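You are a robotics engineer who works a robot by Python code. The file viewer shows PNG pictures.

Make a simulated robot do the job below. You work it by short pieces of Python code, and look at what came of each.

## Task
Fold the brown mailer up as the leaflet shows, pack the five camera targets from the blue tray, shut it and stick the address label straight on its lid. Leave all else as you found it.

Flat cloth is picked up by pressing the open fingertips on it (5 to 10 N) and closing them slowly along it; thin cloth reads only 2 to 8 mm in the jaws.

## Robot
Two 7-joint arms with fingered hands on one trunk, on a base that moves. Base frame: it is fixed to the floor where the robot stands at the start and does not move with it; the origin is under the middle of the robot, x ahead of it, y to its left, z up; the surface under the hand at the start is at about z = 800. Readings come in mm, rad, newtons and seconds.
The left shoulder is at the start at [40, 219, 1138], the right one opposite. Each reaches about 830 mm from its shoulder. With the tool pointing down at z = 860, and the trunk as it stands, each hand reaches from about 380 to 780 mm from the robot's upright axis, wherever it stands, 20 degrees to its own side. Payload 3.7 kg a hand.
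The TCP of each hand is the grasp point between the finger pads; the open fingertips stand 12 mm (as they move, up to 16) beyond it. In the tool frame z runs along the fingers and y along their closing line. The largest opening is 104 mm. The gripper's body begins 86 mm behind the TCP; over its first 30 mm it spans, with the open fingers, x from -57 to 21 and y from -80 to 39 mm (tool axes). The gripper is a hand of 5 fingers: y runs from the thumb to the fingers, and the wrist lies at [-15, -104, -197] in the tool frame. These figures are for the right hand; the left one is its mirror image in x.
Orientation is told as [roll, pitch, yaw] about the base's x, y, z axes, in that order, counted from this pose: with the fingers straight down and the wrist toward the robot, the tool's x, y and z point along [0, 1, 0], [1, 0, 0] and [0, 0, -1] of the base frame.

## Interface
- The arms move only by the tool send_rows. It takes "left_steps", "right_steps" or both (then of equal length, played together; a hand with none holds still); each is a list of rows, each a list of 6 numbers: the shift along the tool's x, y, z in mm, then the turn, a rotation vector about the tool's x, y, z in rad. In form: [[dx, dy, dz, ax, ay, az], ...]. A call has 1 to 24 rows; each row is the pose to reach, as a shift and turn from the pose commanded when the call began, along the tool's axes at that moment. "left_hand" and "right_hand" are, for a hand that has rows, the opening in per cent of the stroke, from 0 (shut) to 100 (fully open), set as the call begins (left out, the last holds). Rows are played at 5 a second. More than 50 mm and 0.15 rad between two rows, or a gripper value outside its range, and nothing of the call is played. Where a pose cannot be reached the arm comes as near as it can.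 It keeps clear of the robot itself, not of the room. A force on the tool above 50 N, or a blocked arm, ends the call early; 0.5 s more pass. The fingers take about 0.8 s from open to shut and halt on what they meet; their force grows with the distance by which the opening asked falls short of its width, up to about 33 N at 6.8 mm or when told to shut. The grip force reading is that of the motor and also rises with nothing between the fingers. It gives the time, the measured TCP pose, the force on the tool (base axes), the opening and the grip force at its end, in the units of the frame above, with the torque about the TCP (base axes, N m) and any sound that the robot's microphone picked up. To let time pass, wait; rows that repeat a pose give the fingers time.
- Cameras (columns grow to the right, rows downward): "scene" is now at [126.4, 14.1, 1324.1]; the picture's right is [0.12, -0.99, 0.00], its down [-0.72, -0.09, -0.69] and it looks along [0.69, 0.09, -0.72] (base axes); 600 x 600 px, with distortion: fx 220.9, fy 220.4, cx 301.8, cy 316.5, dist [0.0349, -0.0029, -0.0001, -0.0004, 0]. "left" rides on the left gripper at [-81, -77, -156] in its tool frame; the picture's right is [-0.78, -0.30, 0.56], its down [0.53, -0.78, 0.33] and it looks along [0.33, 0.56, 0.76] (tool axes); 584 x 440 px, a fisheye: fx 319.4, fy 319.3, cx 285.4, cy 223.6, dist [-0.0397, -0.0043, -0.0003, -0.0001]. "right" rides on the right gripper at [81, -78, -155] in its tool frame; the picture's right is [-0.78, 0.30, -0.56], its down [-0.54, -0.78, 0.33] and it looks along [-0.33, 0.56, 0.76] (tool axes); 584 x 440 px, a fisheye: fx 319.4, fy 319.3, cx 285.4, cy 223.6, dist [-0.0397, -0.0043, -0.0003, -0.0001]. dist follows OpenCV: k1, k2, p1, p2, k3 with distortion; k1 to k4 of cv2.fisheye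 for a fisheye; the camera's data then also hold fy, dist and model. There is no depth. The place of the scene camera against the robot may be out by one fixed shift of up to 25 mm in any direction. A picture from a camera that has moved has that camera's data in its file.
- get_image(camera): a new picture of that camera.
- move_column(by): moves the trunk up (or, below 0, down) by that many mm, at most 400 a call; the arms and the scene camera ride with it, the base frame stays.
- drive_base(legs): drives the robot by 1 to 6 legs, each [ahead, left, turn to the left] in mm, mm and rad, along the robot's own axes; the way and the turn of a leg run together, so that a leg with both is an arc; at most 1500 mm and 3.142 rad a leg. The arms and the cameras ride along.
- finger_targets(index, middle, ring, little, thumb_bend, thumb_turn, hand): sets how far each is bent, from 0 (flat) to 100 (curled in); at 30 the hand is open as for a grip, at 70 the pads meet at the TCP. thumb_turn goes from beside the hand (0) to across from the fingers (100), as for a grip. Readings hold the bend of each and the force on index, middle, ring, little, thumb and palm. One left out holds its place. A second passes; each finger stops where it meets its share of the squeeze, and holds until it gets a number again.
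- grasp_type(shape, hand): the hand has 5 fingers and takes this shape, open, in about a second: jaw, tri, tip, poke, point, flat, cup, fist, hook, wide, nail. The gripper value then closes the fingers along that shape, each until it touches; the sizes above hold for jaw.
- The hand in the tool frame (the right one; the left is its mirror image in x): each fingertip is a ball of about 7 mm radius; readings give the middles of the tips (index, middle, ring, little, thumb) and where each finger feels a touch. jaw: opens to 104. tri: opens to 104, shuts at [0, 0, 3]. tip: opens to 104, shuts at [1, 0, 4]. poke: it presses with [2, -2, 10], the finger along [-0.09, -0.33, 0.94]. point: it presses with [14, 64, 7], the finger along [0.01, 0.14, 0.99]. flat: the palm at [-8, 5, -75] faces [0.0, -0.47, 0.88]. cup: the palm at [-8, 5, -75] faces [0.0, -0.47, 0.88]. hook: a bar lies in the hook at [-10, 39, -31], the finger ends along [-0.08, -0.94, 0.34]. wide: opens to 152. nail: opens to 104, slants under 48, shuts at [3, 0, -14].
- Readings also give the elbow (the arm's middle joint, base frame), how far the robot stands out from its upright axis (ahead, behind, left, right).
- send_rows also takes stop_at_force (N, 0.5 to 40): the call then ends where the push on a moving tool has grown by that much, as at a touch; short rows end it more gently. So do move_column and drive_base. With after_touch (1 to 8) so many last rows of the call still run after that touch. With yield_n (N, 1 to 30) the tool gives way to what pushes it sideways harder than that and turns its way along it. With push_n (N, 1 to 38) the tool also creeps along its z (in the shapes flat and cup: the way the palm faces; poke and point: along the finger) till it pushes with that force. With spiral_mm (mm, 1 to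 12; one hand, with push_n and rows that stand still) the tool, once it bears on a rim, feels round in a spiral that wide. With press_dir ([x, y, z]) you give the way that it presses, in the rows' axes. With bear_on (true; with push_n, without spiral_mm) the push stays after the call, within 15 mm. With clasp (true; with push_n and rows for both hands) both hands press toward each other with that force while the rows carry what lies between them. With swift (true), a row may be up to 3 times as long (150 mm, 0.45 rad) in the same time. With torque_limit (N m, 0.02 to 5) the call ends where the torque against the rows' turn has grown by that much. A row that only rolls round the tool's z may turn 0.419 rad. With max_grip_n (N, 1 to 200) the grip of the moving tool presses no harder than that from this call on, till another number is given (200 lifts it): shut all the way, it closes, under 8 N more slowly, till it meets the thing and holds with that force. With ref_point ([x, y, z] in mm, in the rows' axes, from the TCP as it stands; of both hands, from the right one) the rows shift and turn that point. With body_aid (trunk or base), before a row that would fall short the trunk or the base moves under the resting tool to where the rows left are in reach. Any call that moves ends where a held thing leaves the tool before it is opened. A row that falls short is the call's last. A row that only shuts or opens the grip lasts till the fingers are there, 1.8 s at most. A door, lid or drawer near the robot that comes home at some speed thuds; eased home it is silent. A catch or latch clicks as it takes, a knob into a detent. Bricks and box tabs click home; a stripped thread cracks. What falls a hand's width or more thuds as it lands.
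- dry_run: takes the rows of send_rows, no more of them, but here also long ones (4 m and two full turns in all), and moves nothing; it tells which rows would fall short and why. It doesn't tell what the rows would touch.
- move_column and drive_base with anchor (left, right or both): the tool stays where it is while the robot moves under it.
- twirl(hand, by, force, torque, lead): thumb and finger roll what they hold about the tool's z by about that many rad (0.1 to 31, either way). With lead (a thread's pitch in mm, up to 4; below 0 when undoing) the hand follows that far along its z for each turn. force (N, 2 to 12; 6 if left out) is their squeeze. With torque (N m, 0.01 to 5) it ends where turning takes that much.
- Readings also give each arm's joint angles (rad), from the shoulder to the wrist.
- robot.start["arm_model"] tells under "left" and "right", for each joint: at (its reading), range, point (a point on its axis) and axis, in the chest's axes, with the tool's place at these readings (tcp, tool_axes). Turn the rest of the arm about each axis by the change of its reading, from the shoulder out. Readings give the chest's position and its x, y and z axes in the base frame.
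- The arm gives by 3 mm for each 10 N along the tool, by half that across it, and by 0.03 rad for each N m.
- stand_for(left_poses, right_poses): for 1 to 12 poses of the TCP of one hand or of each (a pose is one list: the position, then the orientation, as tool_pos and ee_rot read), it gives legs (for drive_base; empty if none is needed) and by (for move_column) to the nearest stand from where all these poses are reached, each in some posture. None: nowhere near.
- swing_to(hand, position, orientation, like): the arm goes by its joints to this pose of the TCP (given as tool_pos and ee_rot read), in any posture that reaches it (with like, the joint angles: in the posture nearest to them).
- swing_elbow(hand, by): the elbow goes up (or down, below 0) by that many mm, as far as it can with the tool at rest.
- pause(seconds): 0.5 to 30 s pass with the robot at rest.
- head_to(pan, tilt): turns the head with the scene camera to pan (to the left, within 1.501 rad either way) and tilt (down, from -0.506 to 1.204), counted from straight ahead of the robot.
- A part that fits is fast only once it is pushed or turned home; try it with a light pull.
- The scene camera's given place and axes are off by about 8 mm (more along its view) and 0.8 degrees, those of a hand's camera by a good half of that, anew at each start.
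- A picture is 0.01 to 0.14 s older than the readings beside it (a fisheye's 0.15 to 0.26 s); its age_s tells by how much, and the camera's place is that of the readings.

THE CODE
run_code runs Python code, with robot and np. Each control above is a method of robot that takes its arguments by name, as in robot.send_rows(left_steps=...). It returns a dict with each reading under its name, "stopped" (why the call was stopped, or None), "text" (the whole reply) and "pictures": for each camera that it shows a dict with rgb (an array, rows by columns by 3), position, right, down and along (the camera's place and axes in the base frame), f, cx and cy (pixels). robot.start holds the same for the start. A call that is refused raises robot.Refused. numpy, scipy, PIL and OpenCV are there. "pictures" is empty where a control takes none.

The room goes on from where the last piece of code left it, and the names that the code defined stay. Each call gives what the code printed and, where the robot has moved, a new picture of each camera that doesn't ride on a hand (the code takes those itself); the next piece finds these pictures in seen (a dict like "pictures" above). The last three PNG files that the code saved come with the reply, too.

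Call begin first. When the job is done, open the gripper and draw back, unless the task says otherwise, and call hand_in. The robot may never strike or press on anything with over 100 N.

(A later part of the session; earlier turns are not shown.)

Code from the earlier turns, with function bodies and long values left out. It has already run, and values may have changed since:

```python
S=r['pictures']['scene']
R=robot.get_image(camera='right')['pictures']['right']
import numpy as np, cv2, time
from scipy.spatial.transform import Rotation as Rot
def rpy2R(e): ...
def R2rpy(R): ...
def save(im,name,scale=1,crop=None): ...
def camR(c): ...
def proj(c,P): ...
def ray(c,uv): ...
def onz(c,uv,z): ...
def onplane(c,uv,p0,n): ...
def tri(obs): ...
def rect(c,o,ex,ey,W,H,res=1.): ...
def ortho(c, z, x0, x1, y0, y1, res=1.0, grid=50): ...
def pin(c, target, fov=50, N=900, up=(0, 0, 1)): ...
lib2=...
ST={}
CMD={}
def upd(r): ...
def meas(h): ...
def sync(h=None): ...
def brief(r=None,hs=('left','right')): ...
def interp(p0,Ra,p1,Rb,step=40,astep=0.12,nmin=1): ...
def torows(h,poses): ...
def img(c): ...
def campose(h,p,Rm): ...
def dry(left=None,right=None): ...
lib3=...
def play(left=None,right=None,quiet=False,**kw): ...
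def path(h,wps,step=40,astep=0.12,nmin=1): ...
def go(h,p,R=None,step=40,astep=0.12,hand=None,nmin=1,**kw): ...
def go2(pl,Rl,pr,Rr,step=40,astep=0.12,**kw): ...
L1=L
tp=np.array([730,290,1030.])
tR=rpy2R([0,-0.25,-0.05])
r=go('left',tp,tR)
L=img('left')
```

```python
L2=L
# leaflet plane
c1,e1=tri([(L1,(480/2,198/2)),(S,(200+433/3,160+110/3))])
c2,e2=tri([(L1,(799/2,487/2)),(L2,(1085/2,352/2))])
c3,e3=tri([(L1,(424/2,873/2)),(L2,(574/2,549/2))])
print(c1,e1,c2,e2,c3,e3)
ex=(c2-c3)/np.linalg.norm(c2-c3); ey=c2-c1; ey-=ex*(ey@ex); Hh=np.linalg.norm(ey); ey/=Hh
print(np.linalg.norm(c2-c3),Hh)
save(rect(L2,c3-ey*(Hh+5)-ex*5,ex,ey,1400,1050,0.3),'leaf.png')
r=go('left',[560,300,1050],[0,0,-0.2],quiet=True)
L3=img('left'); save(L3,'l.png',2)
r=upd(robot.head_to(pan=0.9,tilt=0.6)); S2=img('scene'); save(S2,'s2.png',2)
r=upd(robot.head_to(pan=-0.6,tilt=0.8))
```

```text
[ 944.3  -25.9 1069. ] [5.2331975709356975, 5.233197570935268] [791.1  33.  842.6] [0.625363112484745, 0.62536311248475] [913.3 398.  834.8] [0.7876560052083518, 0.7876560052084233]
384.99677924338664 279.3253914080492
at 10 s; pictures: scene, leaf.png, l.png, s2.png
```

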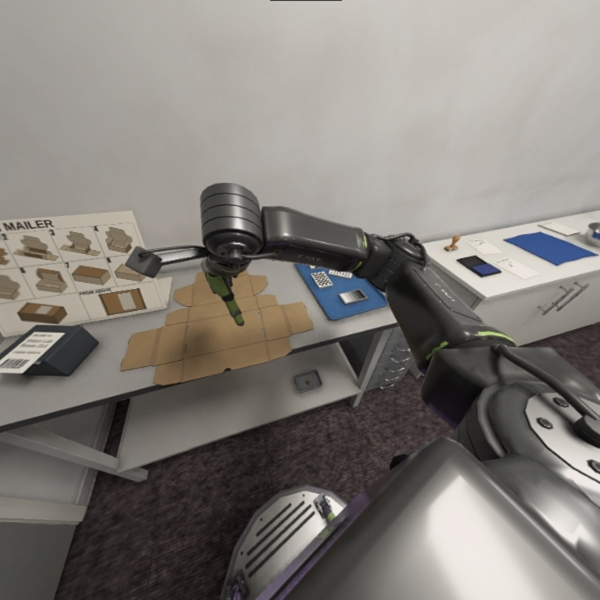

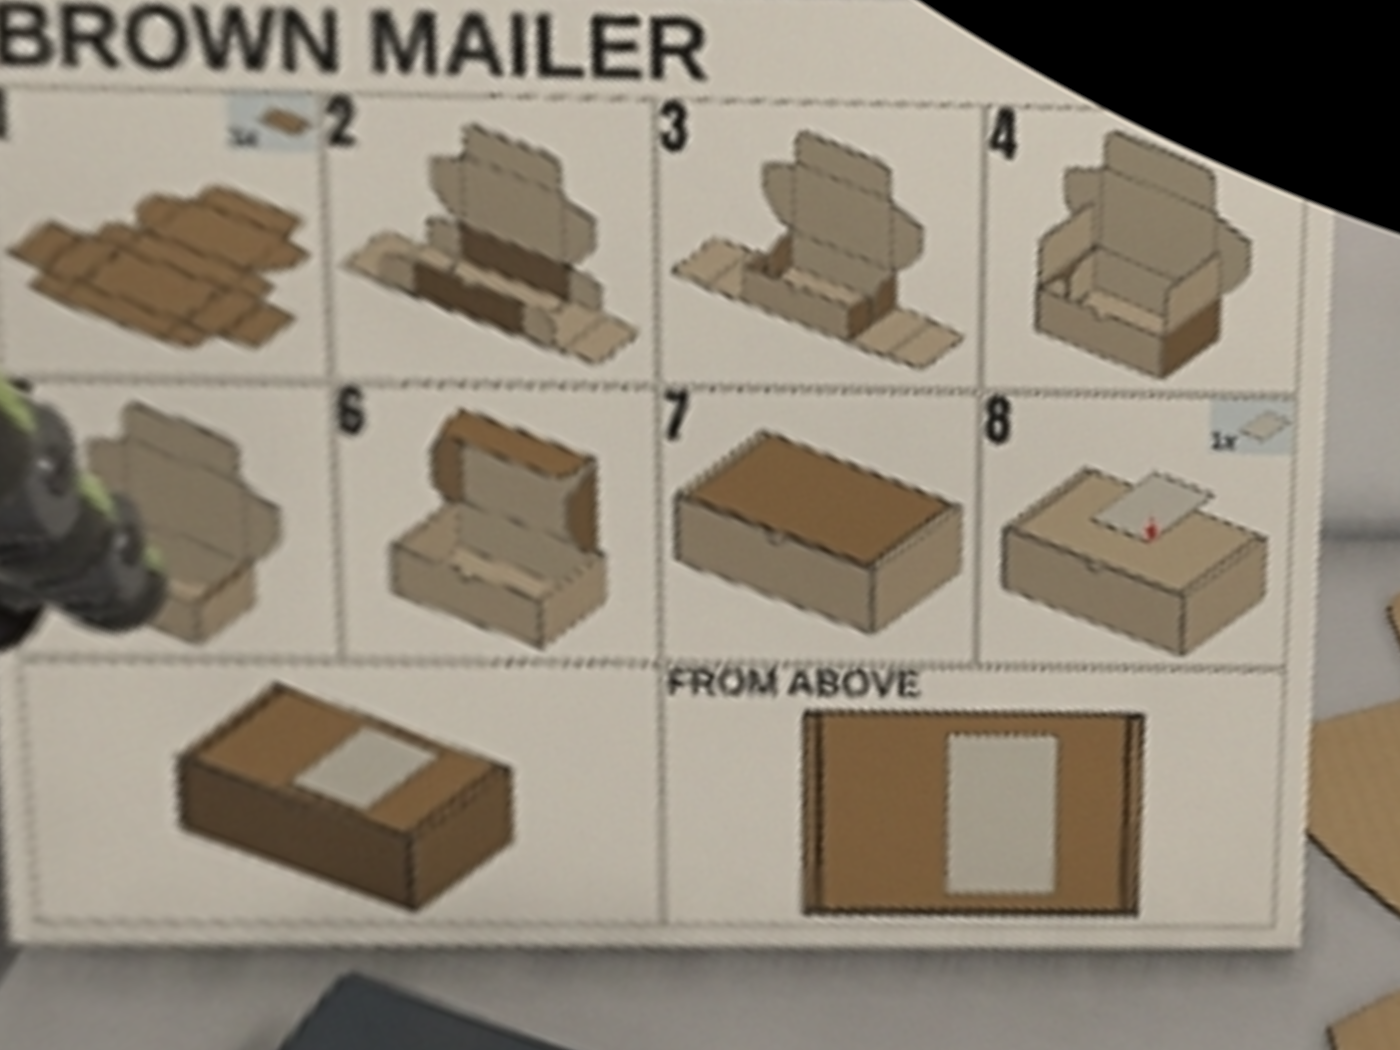

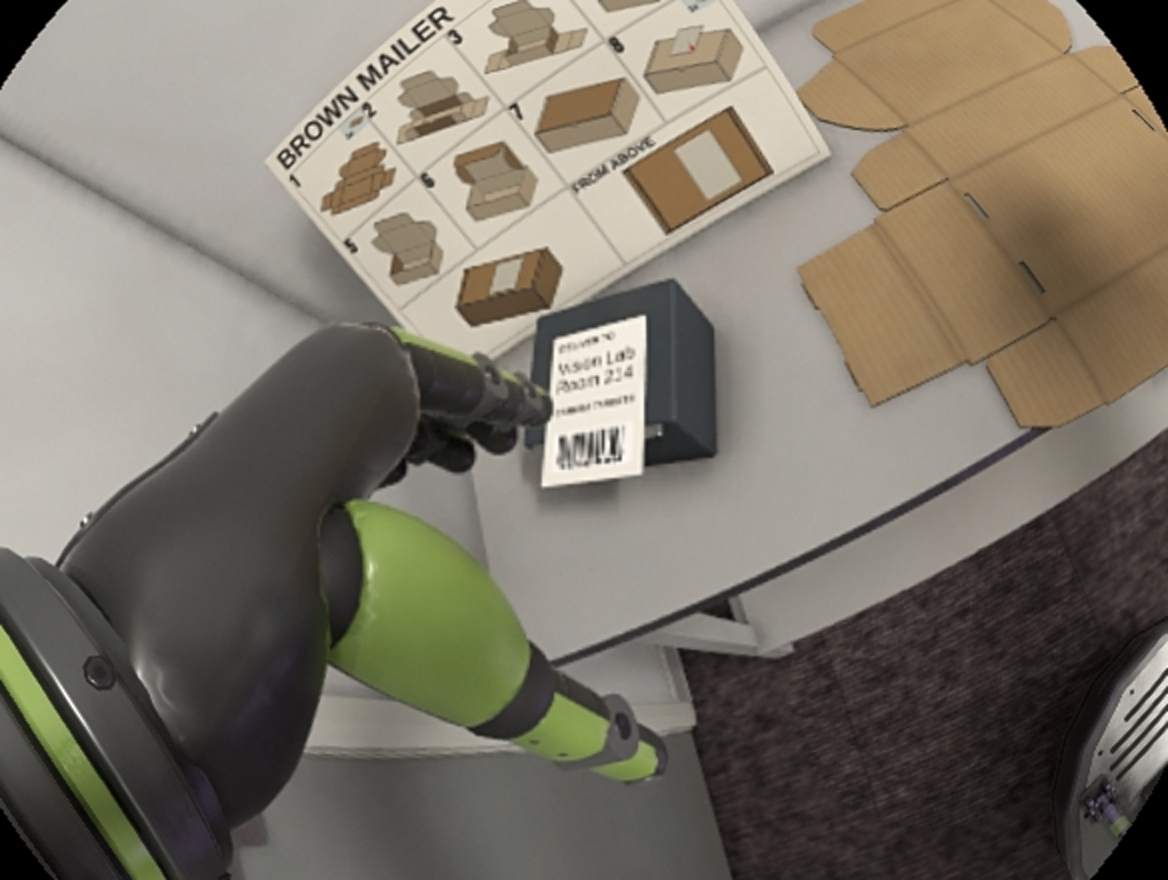

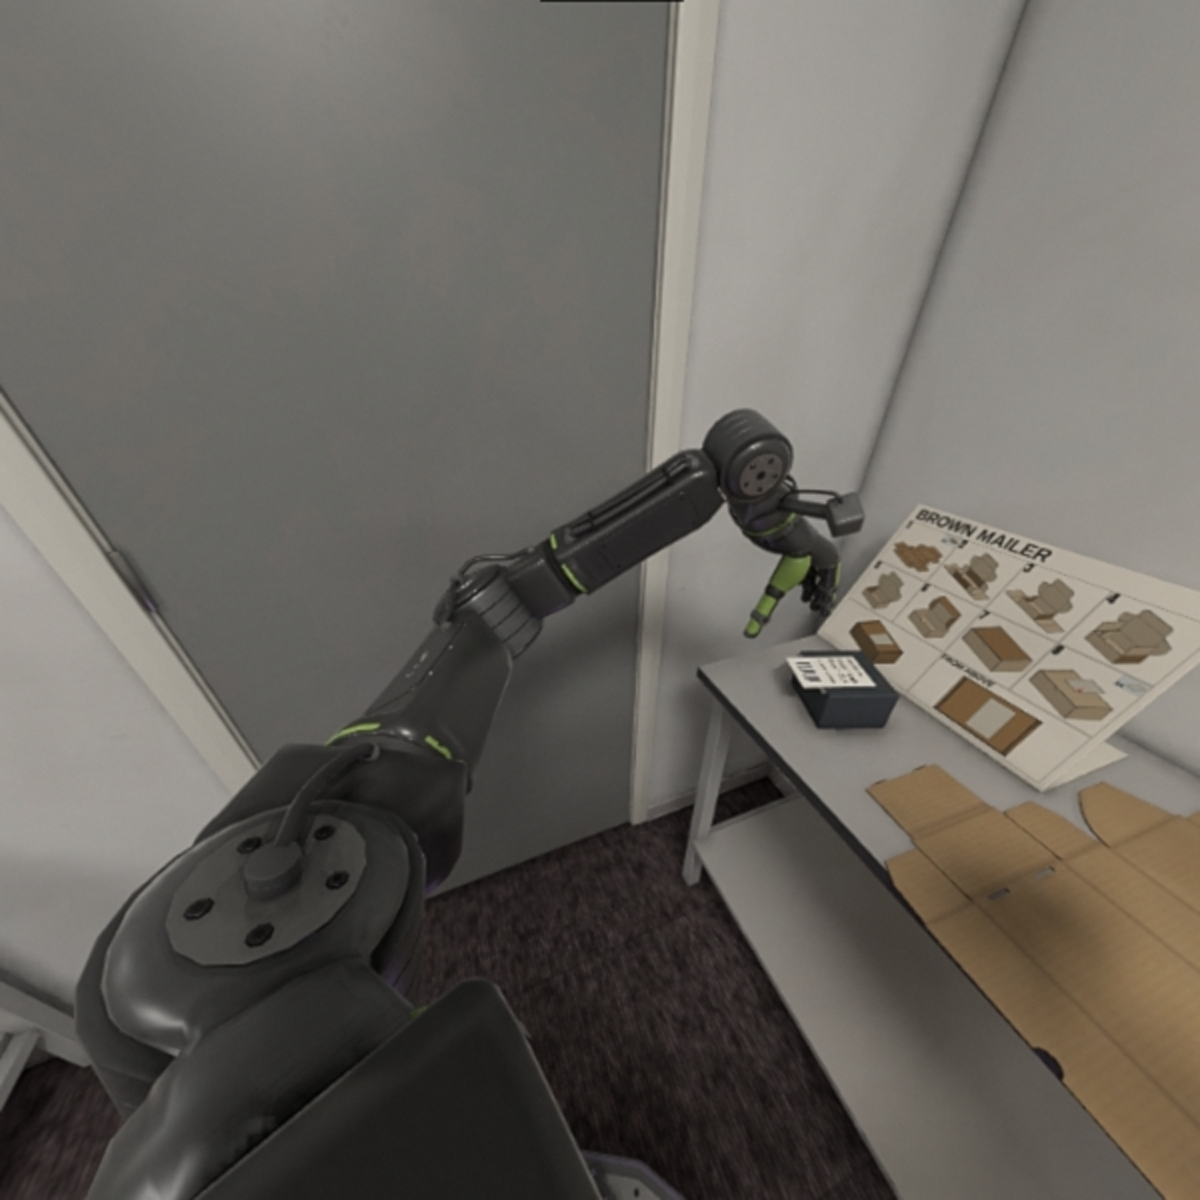

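```python
print('door bottom',onz(S2,(632/2,825/2),0),onz(S2,(440/2,893/2),0))
print('table leg foot',onz(S2,(693/2,885/2),0))
print('table corner',onz(S2,(698/2,668/2),800))
print('base front',tri([(S,(298,486)),(R,(45/2,704/2))]))
print('shelf corner',tri([(S,(200+790/3,160+727/3)),(R,(512/2,838/2))]), tri([(S,(236,375)),(S2,(697/2,848/2)),(L,(0,0))][:2]))
for z in (150,200,250,300,350): print(z,onz(S,(298,486),z), onz(S,(350,424),z))
print('wall bottom / table back', onz(L1,(700/2,325/2),800), onz(L1,(940/2,42/2),800))
o=ortho(L1,802,400,1050,-500,250,0.6); save(o,'o1.png')
o=ortho(L3,802,400,1050,-300,450,0.6); save(o,'o2.png')
```

```text
door bottom [693. 696.   0.] [126.  884.8   0. ]
table leg foot [707.7 445.9   0. ]
table corner [655.9 503.  800. ]
base front (array([246.6,  69. , 435.1]), [34.621721014141, 34.621721014140974])
shelf corner (array([ 380.2, -288.4,  817.9]), [30.37983363597126, 30.379833635971252]) (array([667.2, 432.2, 259.3]), [2.211922211315375, 2.2119222113153234])
150 [262.9  46.4 150. ] [ 535.6 -177.7  150. ]
200 [257.1  45.  200. ] [ 518.2 -169.5  200. ]
250 [251.3  43.6 250. ] [ 500.8 -161.3  250. ]
300 [245.5  42.3 300. ] [ 483.4 -153.2  300. ]
350 [239.7  40.9 350. ] [ 465.9 -145.   350. ]
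wall bottom / table back [1019.  -162.1  800. ] [ 833.5 -790.8  800. ]
at 10 s; pictures: o1.png, o2.png
```

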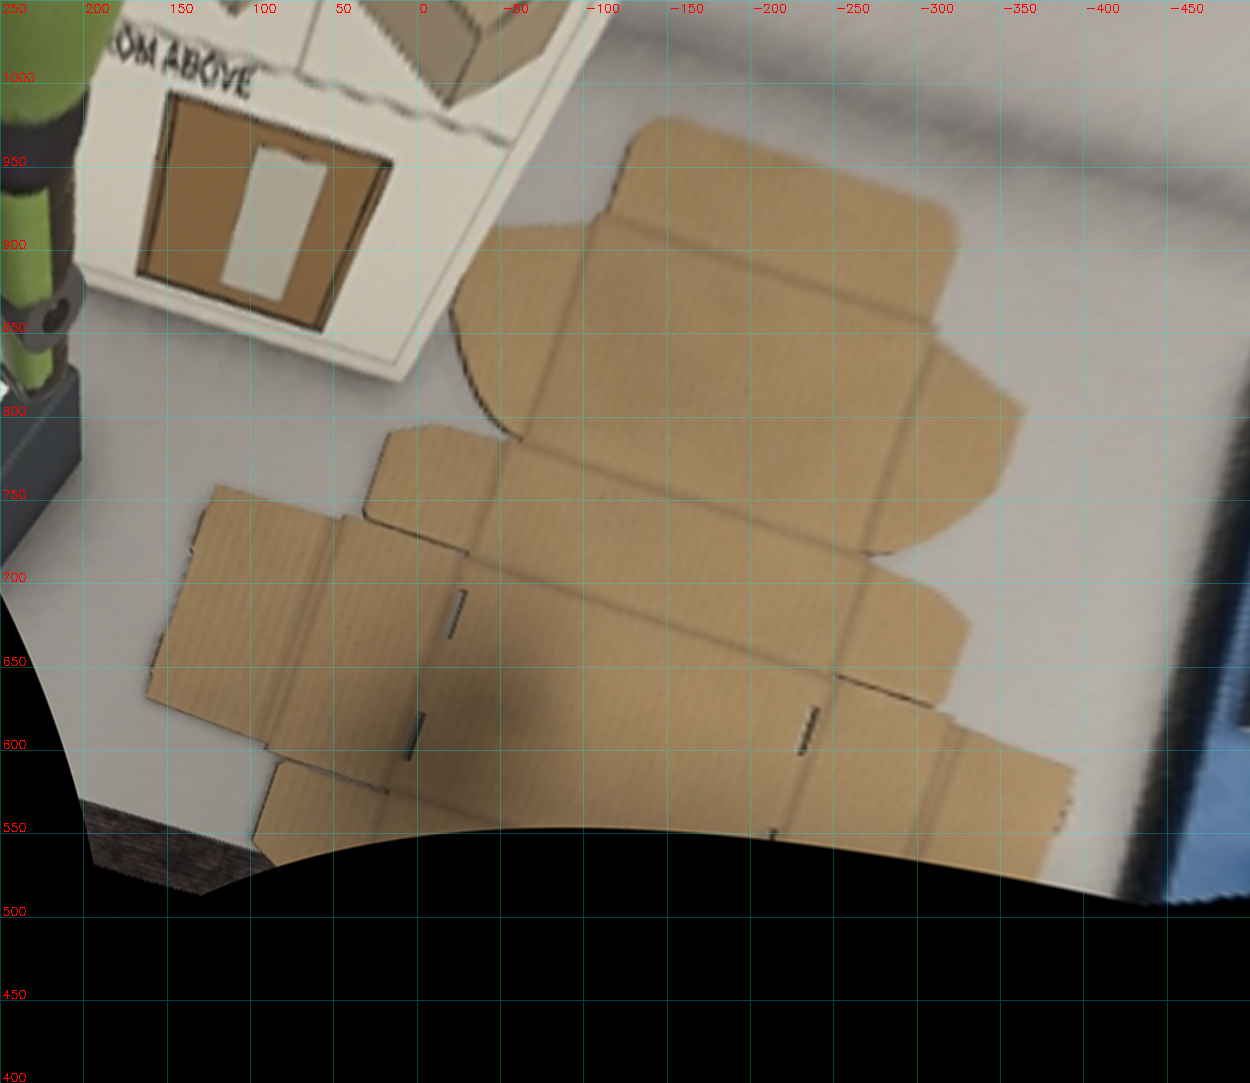

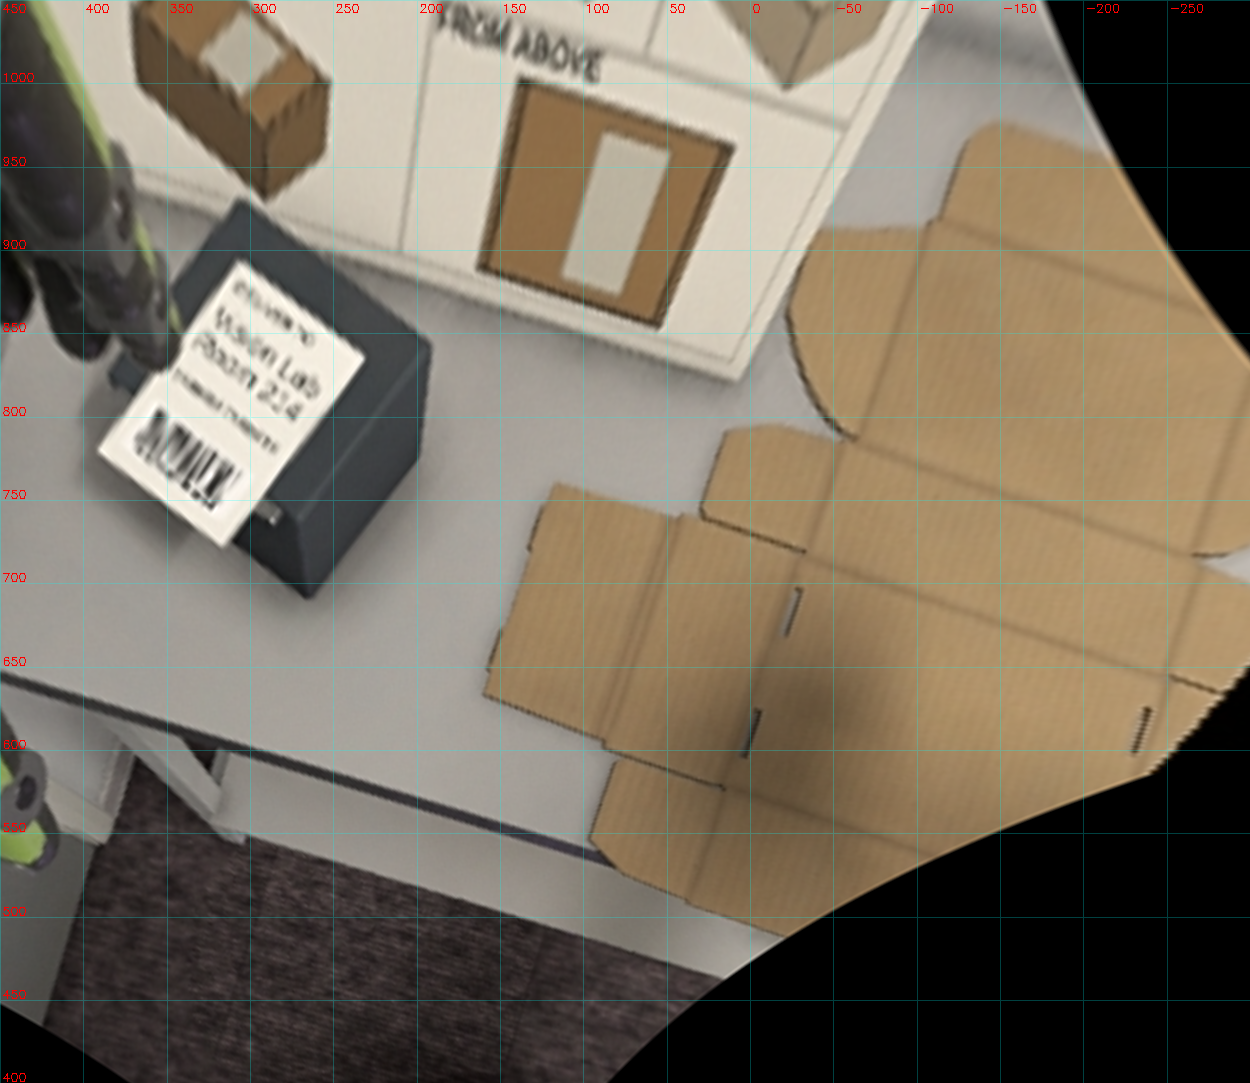

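```python
go2([430,250,1030],[0,0,-0.3],[430,-250,1030],[0,0,0.3])
psi=-0.335; C=np.array([611,-112.])
goal=C-540*np.array([np.cos(psi),np.sin(psi)]); print(goal)
x,y,h=ST['robot x, y, heading']
d=goal-np.array([x,y])
r=upd(robot.drive_base(legs=[[float(d[0]),float(d[1]),0],[0,0,psi-h]])); sync(); print(r['text'])
r=upd(robot.head_to(pan=0,tilt=0.85))
```

```text
t=12.4 stopped=None
 left p=[429.0, 250.1, 1031.2] rpy=[0.001, 0.003, -0.298] F=[0.0, 0.8, -0.9] w=103.8 ff=[0.1, 0.0, 0.1, 0.0, 0.0, 0.0]
 right p=[428.7, -250.9, 1030.6] rpy=[-0.003, -0.003, 0.303] F=[0.3, 0.1, 0.4] w=103.9 ff=[0.0, 0.0, 0.0, 0.0, 0.0, 0.1]
[101.   65.5]
time_s: 14.8
left_tool_pos: [591.4, 160.7, 1030.4]
left_ee_rot: [0.001, 0.004, -0.63]
left_wrist_force: [-0.5, 0.3, 0.3]
left_wrist_torque: [0.0, 0.0, 0.01]
left_grip_width: 103.8
left_grasp_force: 0.1
left_shape: jaw
left_bend: [30.0, 30.0, 30.0, 30.0, 30.0, 97.0]
left_finger forces: [0.0, 0.1, 0.0, 0.0, 0.0, 0.0]
left_fingertips: [[-6.3, 57.8, 3.2], [11.0, 59.3, 3.6], [28.2, 60.0, 0.1], [43.1, 57.4, -19.2], [0.4, -59.1, 1.9]]
left_joint angles: [1.187, 1.145, -0.744, 2.185, 1.318, -1.534, 0.618]
left_elbow: [435.5, 480.6, 1091.2]
right_tool_pos: [428.6, -314.2, 1030.7]
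right_ee_rot: [0.002, 0.002, -0.03]
right_wrist_force: [-0.3, -0.3, 0.0]
right_wrist_torque: [0.01, 0.0, -0.01]
right_grip_width: 103.9
right_grasp_force: 0.0
right_shape: jaw
right_bend: [30.0, 30.0, 30.0, 30.0, 30.0, 97.0]
right_finger forces: [0.1, 0.0, 0.1, 0.0, 0.0, 0.0]
right_fingertips: [[6.0, 58.0, 2.8], [-11.1, 59.6, 4.8], [-28.2, 59.6, 0.4], [-42.3, 56.6, -18.9], [-0.4, -60.0, 2.4]]
right_joint angles: [1.276, 1.192, -0.859, 2.183, -1.792, 1.47, -2.519]
right_elbow: [97.6, -472.8, 1106.9]
trunk travel left (down, up): [-370.0, 102.0]
robot x, y, heading: [107.0, 62.9, -0.335]
stands out: [507.0, 363.0, 579.0, 583.0]
chest position: [106.0, 62.2, 1132.0]
chest axes: [[0.9456, -0.3254, -0.0014], [0.3254, 0.9456, -0.0002], [0.0014, -0.0002, 1.0]]
head pan, tilt: [-0.6, 0.801]
at 16 s; pictures: scene
```

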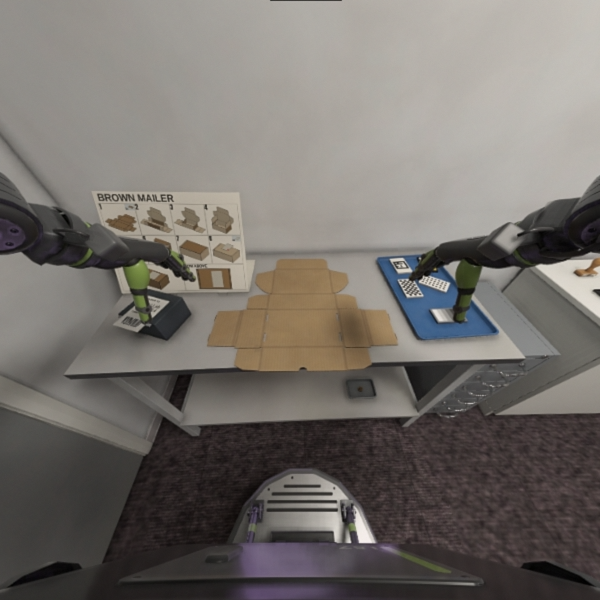

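```python
lib4 = r'''
WO=np.array([611,-112,800.]); WPSI=-0.335
WR=Rot.from_euler('z',WPSI).as_matrix()
def toW(p): return (np.array(p,float)-WO)@WR
def frW(p): return WR@np.array(p,float)+WO
def meas(h): return toW(ST[h+'_tool_pos']), WR.T@rpy2R(ST[h+'_ee_rot'])
def force(h): return WR.T@np.array(ST[h+'_wrist_force'])
def camW(c):
    c=dict(c); c['position']=toW(c['position'])
    for k in('right','down','along'): c[k]=WR.T@np.array(c[k])
    return c
def img(c): return camW(robot.get_image(camera=c)['pictures'][c])
def tips(h):
    p,Rm=meas(h); return p+np.array(ST[h+'_fingertips'])@Rm.T
def brief(r=None,hs=('left','right')):
    s='t=%.1f'%(ST.get('time_s',0))
    for h in hs:
        p,Rm=meas(h)
        s+='\n %s p=%s rpy=%s F=%s w=%s ff=%s err=%.1f'%(h,p.round(1),np.round(R2rpy(Rm),2).tolist(),force(h).round(1),ST.get(h+'_grip_width'),ST.get(h+'_finger forces'),np.linalg.norm(p-CMD[h][0]))
    print(s)
def shape(h,s):
    return upd(robot.grasp_type(shape=s,hand=h))
def fingers(h,**k):
    return upd(robot.finger_targets(hand=h,**k))
def swing(h,p,R,like=None):
    Rm=R if np.ndim(R)==2 else rpy2R(R)
    k={} if like is None else {'like':[float(x) for x in like]}
    r=upd(robot.swing_to(hand=h,position=[float(x) for x in frW(p)],orientation=[float(x) for x in R2rpy(WR@Rm)],**k)); sync(h)
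    if r['stopped']: print('STOPPED',r['stopped'])
    return r
def robotW():
    x,y,h=ST['robot x, y, heading']; p=toW([x,y,800]); return np.array([p[0],p[1],h-WPSI])
'''
open('lib4.py','w').write(lib4); exec(lib4); sync(); brief(); print(robotW())
S0,L0,R00=camW(S),camW(L1),camW(R); L2w=camW(L2); L3w=camW(L3)
FT={}
for b in (0,10,20,30,40,50,60,70,80,90,100):
    r=fingers('right',index=b,middle=b,ring=b,little=b,thumb_bend=0,thumb_turn=0)
    FT[b]=np.array(r['right_fingertips']); print(b,r['right_bend'],r['right_fingertips'])
fingers('right',index=0,middle=0,ring=0,little=0)
for tt in (0,50,100):
  for b in (0,30,70,100):
    r=fingers('right',thumb_bend=b,thumb_turn=tt); print(tt,b,r['right_bend'],r['right_fingertips'][4])
for s in ('poke','point','flat','hook','tip','nail'):
    r=shape('right',s); print(s,r['right_bend'],r['right_fingertips'])
for o in (50,40,30,20,10,0):
    r=go('right',CMD['right'][0],hand=o,nmin=3,quiet=True); print(o,r['right_grip_width'],r['right_bend'],r['right_fingertips'])
```

```text
t=16.2
 left p=[-108.6  251.1  230.5] rpy=[0.0, 0.0, -0.3] F=[-0.   0.3 -0.4] w=103.8 ff=[0.1, 0.0, 0.0, 0.0, 0.1, 0.1] err=0.0
 right p=[-105.9 -251.2  230.9] rpy=[0.0, 0.0, 0.31] F=[ 0.5 -0.6  0. ] w=103.9 ff=[0.0, 0.0, 0.1, 0.0, 0.1, 0.0] err=0.0
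[-533.5   -0.4    0. ]
0 [2.0, 3.0, 0.0, 7.0, 5.0, 52.0] [[10.8, 94.6, -22.1], [-11.2, 102.8, -15.6], [-33.2, 97.8, -24.2], [-51.0, 71.9, -30.6], [68.3, -73.9, -28.7]]
10 [10.0, 10.0, 10.0, 8.0, 12.0, 5.0] [[9.8, 85.2, -12.8], [-11.6, 92.9, -7.4], [-31.7, 85.6, -14.3], [-48.5, 70.9, -29.9], [107.7, -44.5, -81.2]]
20 [20.0, 20.0, 20.0, 19.0, 11.0, 1.0] [[8.5, 72.4, -4.2], [-10.5, 76.0, 1.0], [-29.5, 73.4, -4.8], [-47.0, 65.1, -24.1], [107.8, -42.4, -88.5]]
30 [30.0, 30.0, 30.0, 29.0, 0.0, 4.0] [[6.7, 59.0, 2.7], [-10.9, 59.6, 4.5], [-28.4, 59.3, -0.2], [-43.6, 57.1, -18.8], [107.4, -45.9, -89.6]]
40 [30.0, 40.0, 40.0, 40.0, 0.0, 4.0] [[6.7, 59.0, 2.7], [-11.2, 45.8, 3.4], [-28.0, 46.8, 0.6], [-43.2, 45.3, -14.2], [107.4, -45.9, -89.6]]
50 [49.0, 50.0, 50.0, 42.0, 0.0, 4.0] [[5.9, 34.2, 4.0], [-11.4, 32.8, 3.9], [-28.4, 33.7, 0.5], [-44.8, 44.3, -13.0], [107.4, -45.9, -89.6]]
60 [60.0, 60.0, 60.0, 48.0, 0.0, 4.0] [[5.9, 20.6, 4.0], [-10.7, 20.6, 3.7], [-28.3, 21.3, 0.3], [-45.3, 36.0, -11.4], [107.4, -45.9, -89.6]]
70 [69.0, 70.0, 70.0, 57.0, 0.0, 4.0] [[6.1, 5.9, 3.9], [-10.6, 7.0, 3.1], [-28.2, 6.8, 1.1], [-41.3, 21.3, -8.6], [107.4, -45.9, -89.6]]
80 [77.0, 80.0, 80.0, 62.0, 0.0, 4.0] [[5.1, -6.9, -7.1], [-9.5, -9.8, -16.3], [-25.1, -10.1, -20.4], [-41.3, 14.7, -9.0], [107.4, -45.9, -89.6]]
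90 [86.0, 90.0, 90.0, 67.0, 0.0, 4.0] [[4.0, -16.8, -29.4], [-8.7, -14.6, -39.5], [-24.0, -16.8, -42.1], [-41.0, 7.9, -9.9], [107.4, -45.9, -89.6]]
100 [96.0, 100.0, 100.0, 72.0, 0.0, 4.0] [[5.0, -10.7, -51.1], [-9.6, -6.8, -57.5], [-25.2, -10.4, -62.1], [-40.2, -0.4, -12.2], [107.4, -45.9, -89.6]]
0 0 [22.0, 23.0, 27.0, 19.0, 0.0, 4.0] [107.4, -45.9, -89.6]
0 30 [0.0, 6.0, 6.0, 0.0, 34.0, 2.0] [107.9, -28.4, -80.5]
0 70 [0.0, 0.0, 0.0, 0.0, 77.0, 15.0] [90.5, 14.4, -59.7]
0 100 [0.0, 0.0, 0.0, 0.0, 100.0, 7.0] [38.1, 42.5, -50.5]
50 0 [0.0, 0.0, 0.0, 0.0, 0.0, 38.0] [77.0, -70.5, -35.2]
50 30 [0.0, 0.0, 0.0, 0.0, 32.0, 54.0] [71.8, -54.4, -21.3]
50 70 [0.0, 0.0, 0.0, 0.0, 32.0, 49.0] [61.9, -15.4, -10.1]
50 100 [0.0, 0.0, 0.0, 0.0, 100.0, 25.0] [35.8, 35.9, -37.0]
100 0 [0.0, 0.0, 0.0, 0.0, 1.0, 53.0] [62.2, -76.3, -25.1]
100 30 [0.0, 0.0, 0.0, 0.0, 32.0, 98.0] [4.4, -60.0, 1.7]
100 70 [0.0, 0.0, 0.0, 0.0, 32.0, 100.0] [-1.5, -15.1, 4.1]
100 100 [0.0, 0.0, 0.0, 0.0, 82.0, 80.0] [6.1, 21.6, -7.5]
poke [69.0, 90.0, 92.0, 93.0, 100.0, 91.0] [[2.2, 3.1, 3.4], [-9.1, -3.0, -42.5], [-24.6, -7.1, -50.2], [-39.1, -9.0, -56.5], [12.5, 0.2, -39.5]]
point [28.0, 96.0, 96.0, 97.0, 100.0, 58.0] [[13.9, 61.3, 2.2], [-9.5, -8.2, -52.4], [-25.4, -10.8, -56.9], [-36.5, -10.3, -62.2], [17.9, 32.9, -28.4]]
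flat [2.0, 4.0, 9.0, 12.0, 33.0, 3.0] [[11.4, 92.1, -20.3], [-10.3, 100.6, -13.9], [-32.0, 87.9, -14.9], [-53.0, 68.8, -29.2], [44.0, 56.2, -48.2]]
hook [58.0, 51.0, 54.0, 63.0, 77.0, 16.0] [[8.2, 33.8, -17.3], [-9.5, 38.1, -8.7], [-27.6, 34.8, -14.2], [-47.6, 24.1, -28.6], [48.5, 49.2, -42.9]]
tip [32.0, 91.0, 92.0, 93.0, 34.0, 93.0] [[0.0, 58.5, 2.7], [-9.5, -3.1, -45.4], [-25.0, -5.9, -51.2], [-36.6, -8.0, -56.9], [7.4, -56.1, 2.6]]
nail [32.0, 93.0, 95.0, 96.0, 34.0, 97.0] [[0.0, 58.5, 2.7], [-7.3, -2.8, -47.4], [-25.3, -6.2, -55.3], [-35.5, -8.5, -61.1], [-0.5, -59.1, 0.6]]
50 51.3 [57.0, 93.0, 95.0, 96.0, 38.0, 100.0] [[0.5, 33.0, -11.5], [-7.3, -2.8, -47.4], [-25.3, -6.2, -55.3], [-35.5, -8.5, -61.1], [-1.0, -34.4, -13.1]]
40 41.9 [64.0, 93.0, 95.0, 96.0, 42.0, 100.0] [[1.9, 28.1, -13.8], [-7.3, -2.8, -47.4], [-25.3, -6.2, -55.3], [-36.7, -8.4, -61.5], [1.7, -28.1, -15.3]]
30 30.4 [70.0, 93.0, 95.0, 96.0, 50.0, 100.0] [[2.0, 23.1, -12.2], [-9.7, -4.2, -48.1], [-25.3, -6.2, -55.3], [-35.8, -8.2, -61.6], [2.2, -24.0, -14.3]]
20 21.1 [72.0, 93.0, 95.0, 96.0, 50.0, 100.0] [[2.7, 17.8, -14.2], [-9.7, -4.2, -48.1], [-25.3, -6.2, -55.3], [-35.8, -8.2, -61.6], [2.2, -18.2, -15.0]]
10 10.8 [74.0, 93.0, 95.0, 96.0, 50.0, 100.0] [[3.7, 11.7, -14.6], [-9.7, -4.2, -48.1], [-25.3, -6.2, -55.3], [-35.8, -8.0, -60.7], [3.5, -13.4, -15.7]]
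0 0.0 [77.0, 96.0, 98.0, 99.0, 52.0, 100.0] [[3.5, 3.0, -14.0], [-8.6, -4.9, -51.4], [-25.0, -7.5, -59.5], [-35.8, -7.1, -66.2], [3.5, -5.7, -15.1]]
at 60 s; pictures: scene
```

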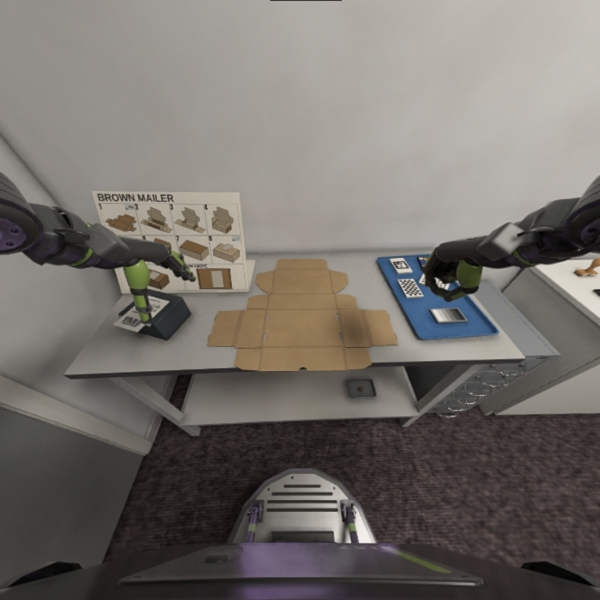

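```python
go2([-20,170,170],[0,0,-0.3],[-20,-170,170],[0,0,0.3],right_hand=45)
L=img('left'); R=img('right'); S=img('scene')
LA,RA,SA=L,R,S
save(np.hstack([L['rgb'],R['rgb']]),'lr.png',1.6)
save(ortho(L,2,-200,420,-320,320,0.5),'o1.png')
save(ortho(R,2,-200,420,-320,320,0.5),'o2.png')
```

```text
t=62.2
 left p=[-18.4 170.3 168.4] rpy=[0.0, 0.0, -0.29] F=[-0.5  0.7 -0.1] w=103.8 ff=[0.0, 0.0, 0.1, 0.0, 0.0, 0.0] err=2.3
 right p=[ -19.5 -169.7  170.3] rpy=[0.0, 0.0, 0.3] F=[ 0.2  0.7 -0.2] w=47.2 ff=[0.0, 0.1, 0.0, 0.1, 0.0, 0.1] err=0.7
at 62 s; pictures: scene, lr.png, o1.png, o2.png
```

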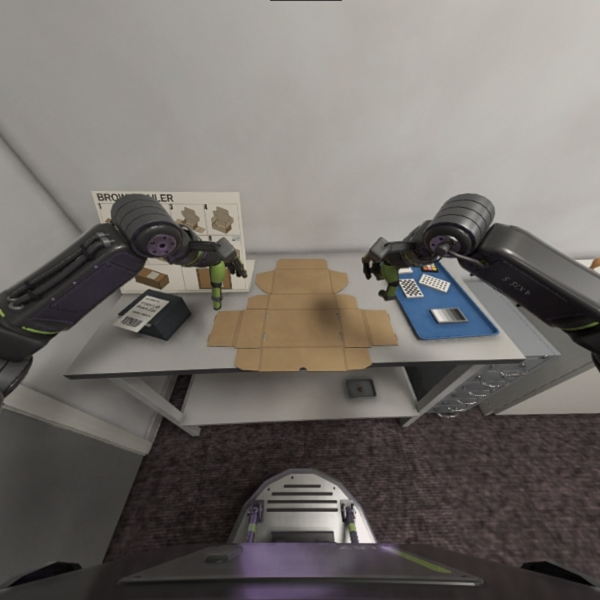

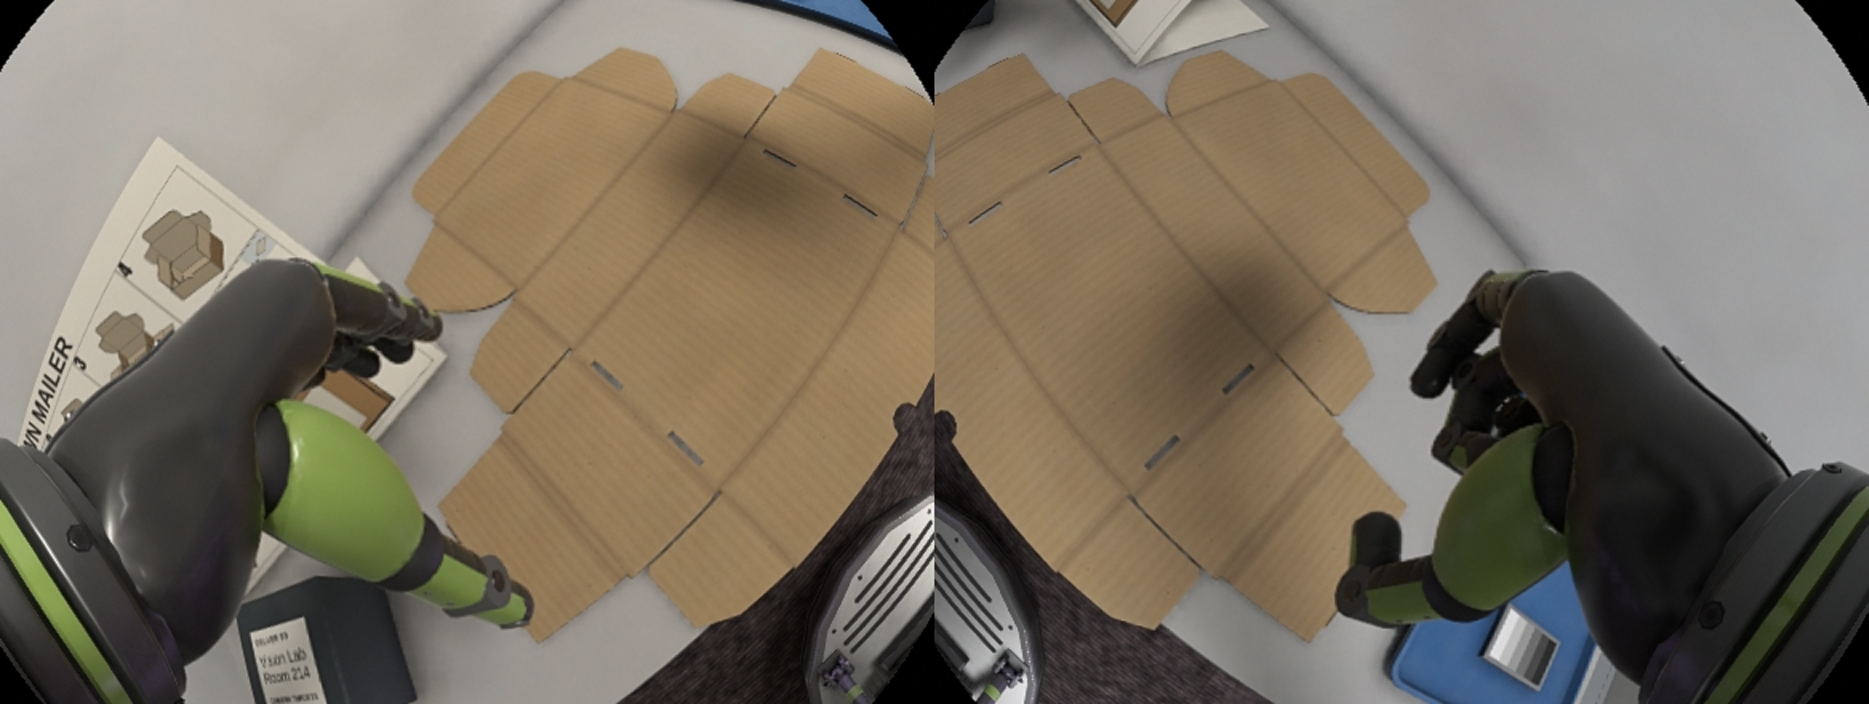

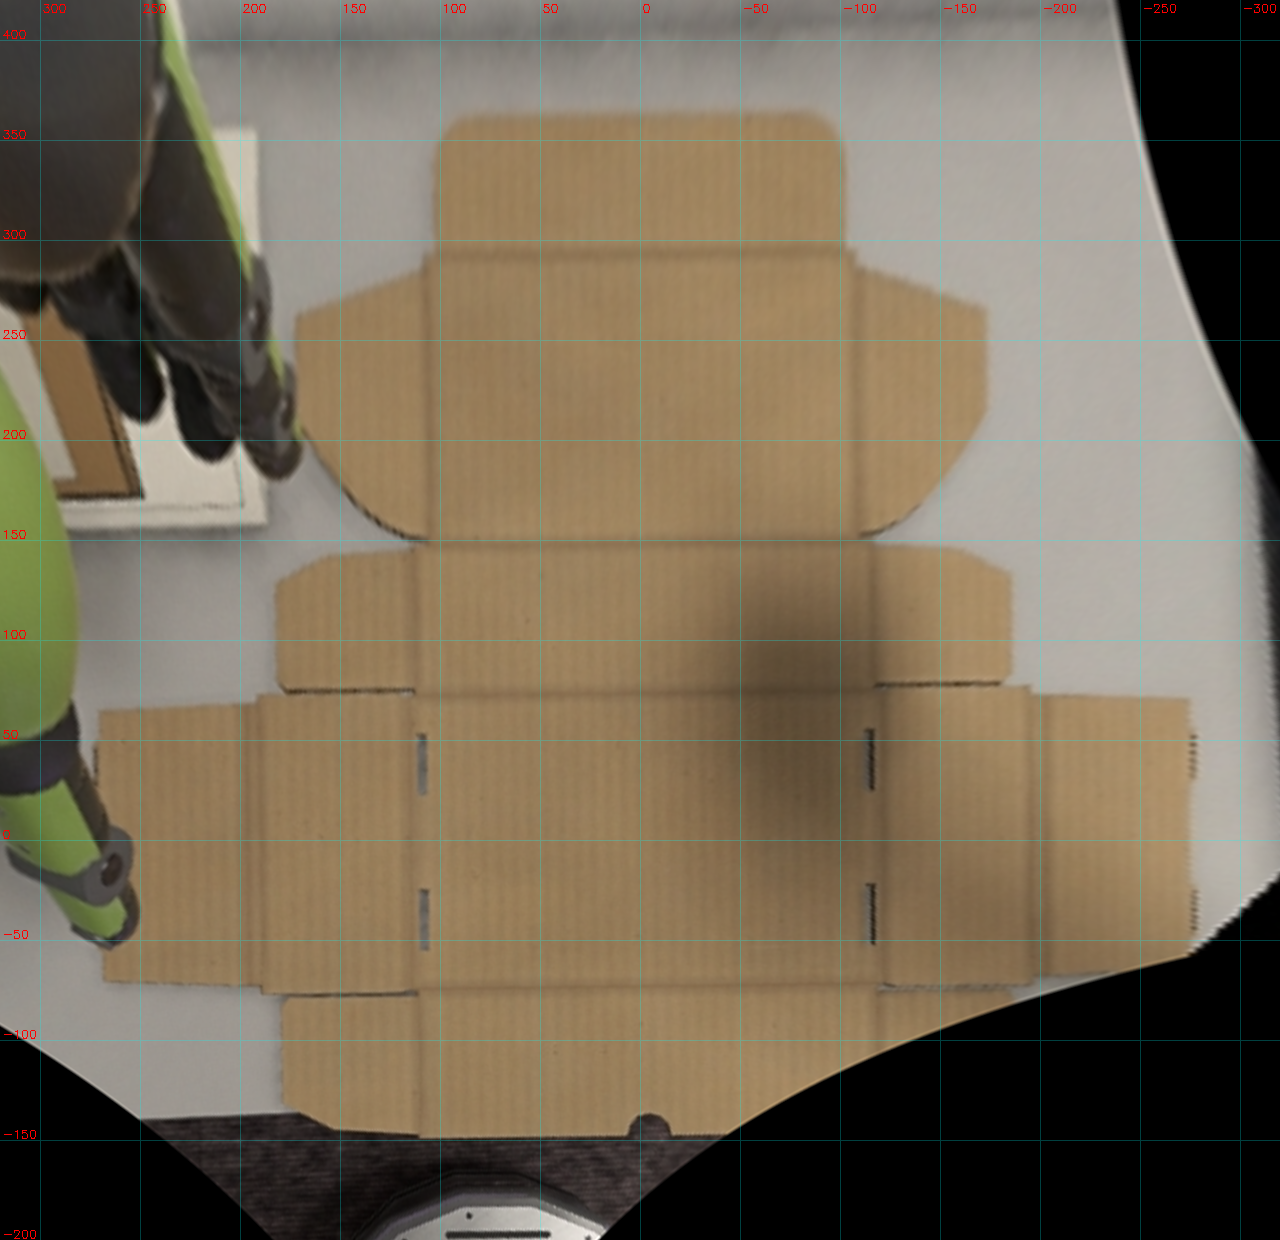

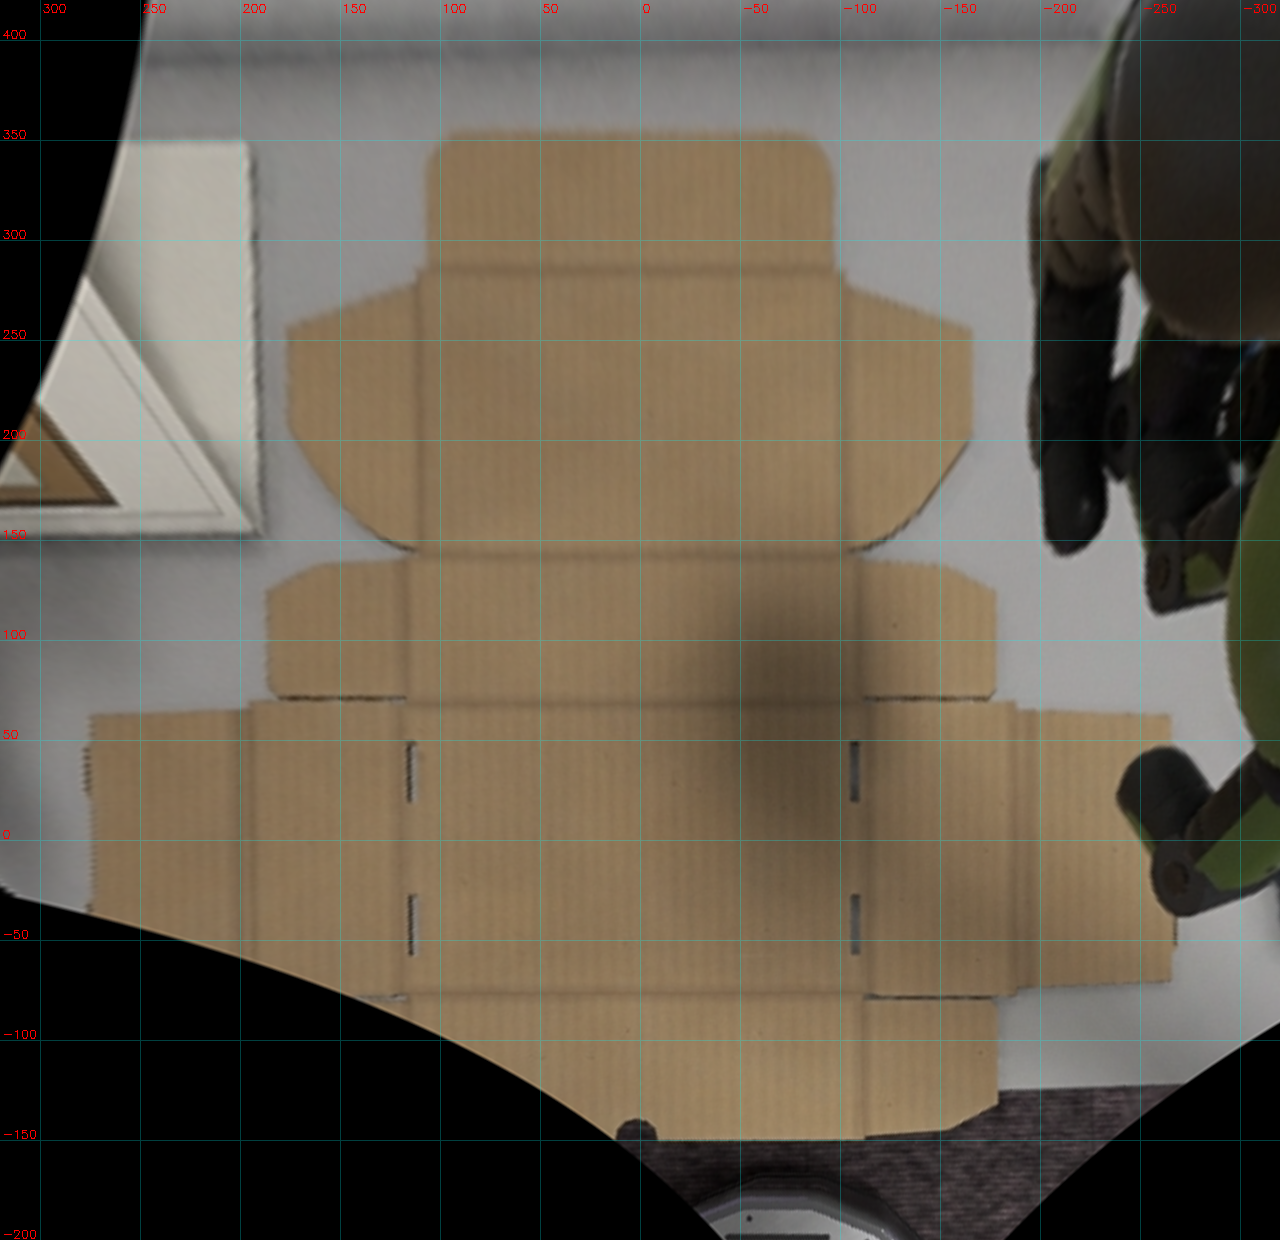

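```python
shape('right','poke'); shape('left','poke')
views=[]
def grab(hs=('left','right','scene')):
    upd(robot.pause(seconds=0.5))
    for h in hs:
        c=img(h); views.append((h,c))
grab()
for (p,e) in [((60,150,150),(0,0,-0.9)),((-20,170,130),(0,0.35,-0.2)),((-40,200,120),(-0.3,-0.1,-0.7)),((120,120,200),(0.1,0.2,-0.6)),((-100,130,150),(0,-0.2,-0.6))]:
    pl=np.array(p,float); pr=pl*[1,-1,1]; el=np.array(e); er=el*[-1,1,-1]
    t=dry(path('left',[(pl,el)]),path('right',[(pr,er)])).split('\n')[0]; print(t)
    if 'every row' in t:
        go2(pl,el,pr,er,quiet=True); grab(('left','right'))
ims=[ortho(c,2,-200,420,-320,320,2,grid=0) for h,c in views]
while len(ims)%5: ims.append(ims[0]*0)
save(np.vstack([np.hstack(ims[i:i+5]) for i in range(0,len(ims),5)]),'m.png')
```

```text
right hand would fall short: row 4, 5 (row 4: joint 7 at its end (1 is at the shoulder); short by 14.0 mm and 0.105 rad; another posture of the arm reaches the last pose; with body_aid the robot looks for a place from which the rows are in reach)
every row is in reach
right hand would fall short: row 6 (row 6: joint 7 at its end (1 is at the shoulder); short by 4.0 mm and 0.14 rad; another posture of the arm reaches the last pose; with body_aid the robot looks for a place from which the rows are in reach)
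right hand would fall short: row 5 (row 5: joint 7 at its end (1 is at the shoulder); short by 32.0 mm and 0.087 rad; another posture of the arm reaches the last pose; with body_aid the robot looks for a place from which the rows are in reach)
every row is in reach
at 70 s; pictures: scene, m.png
```

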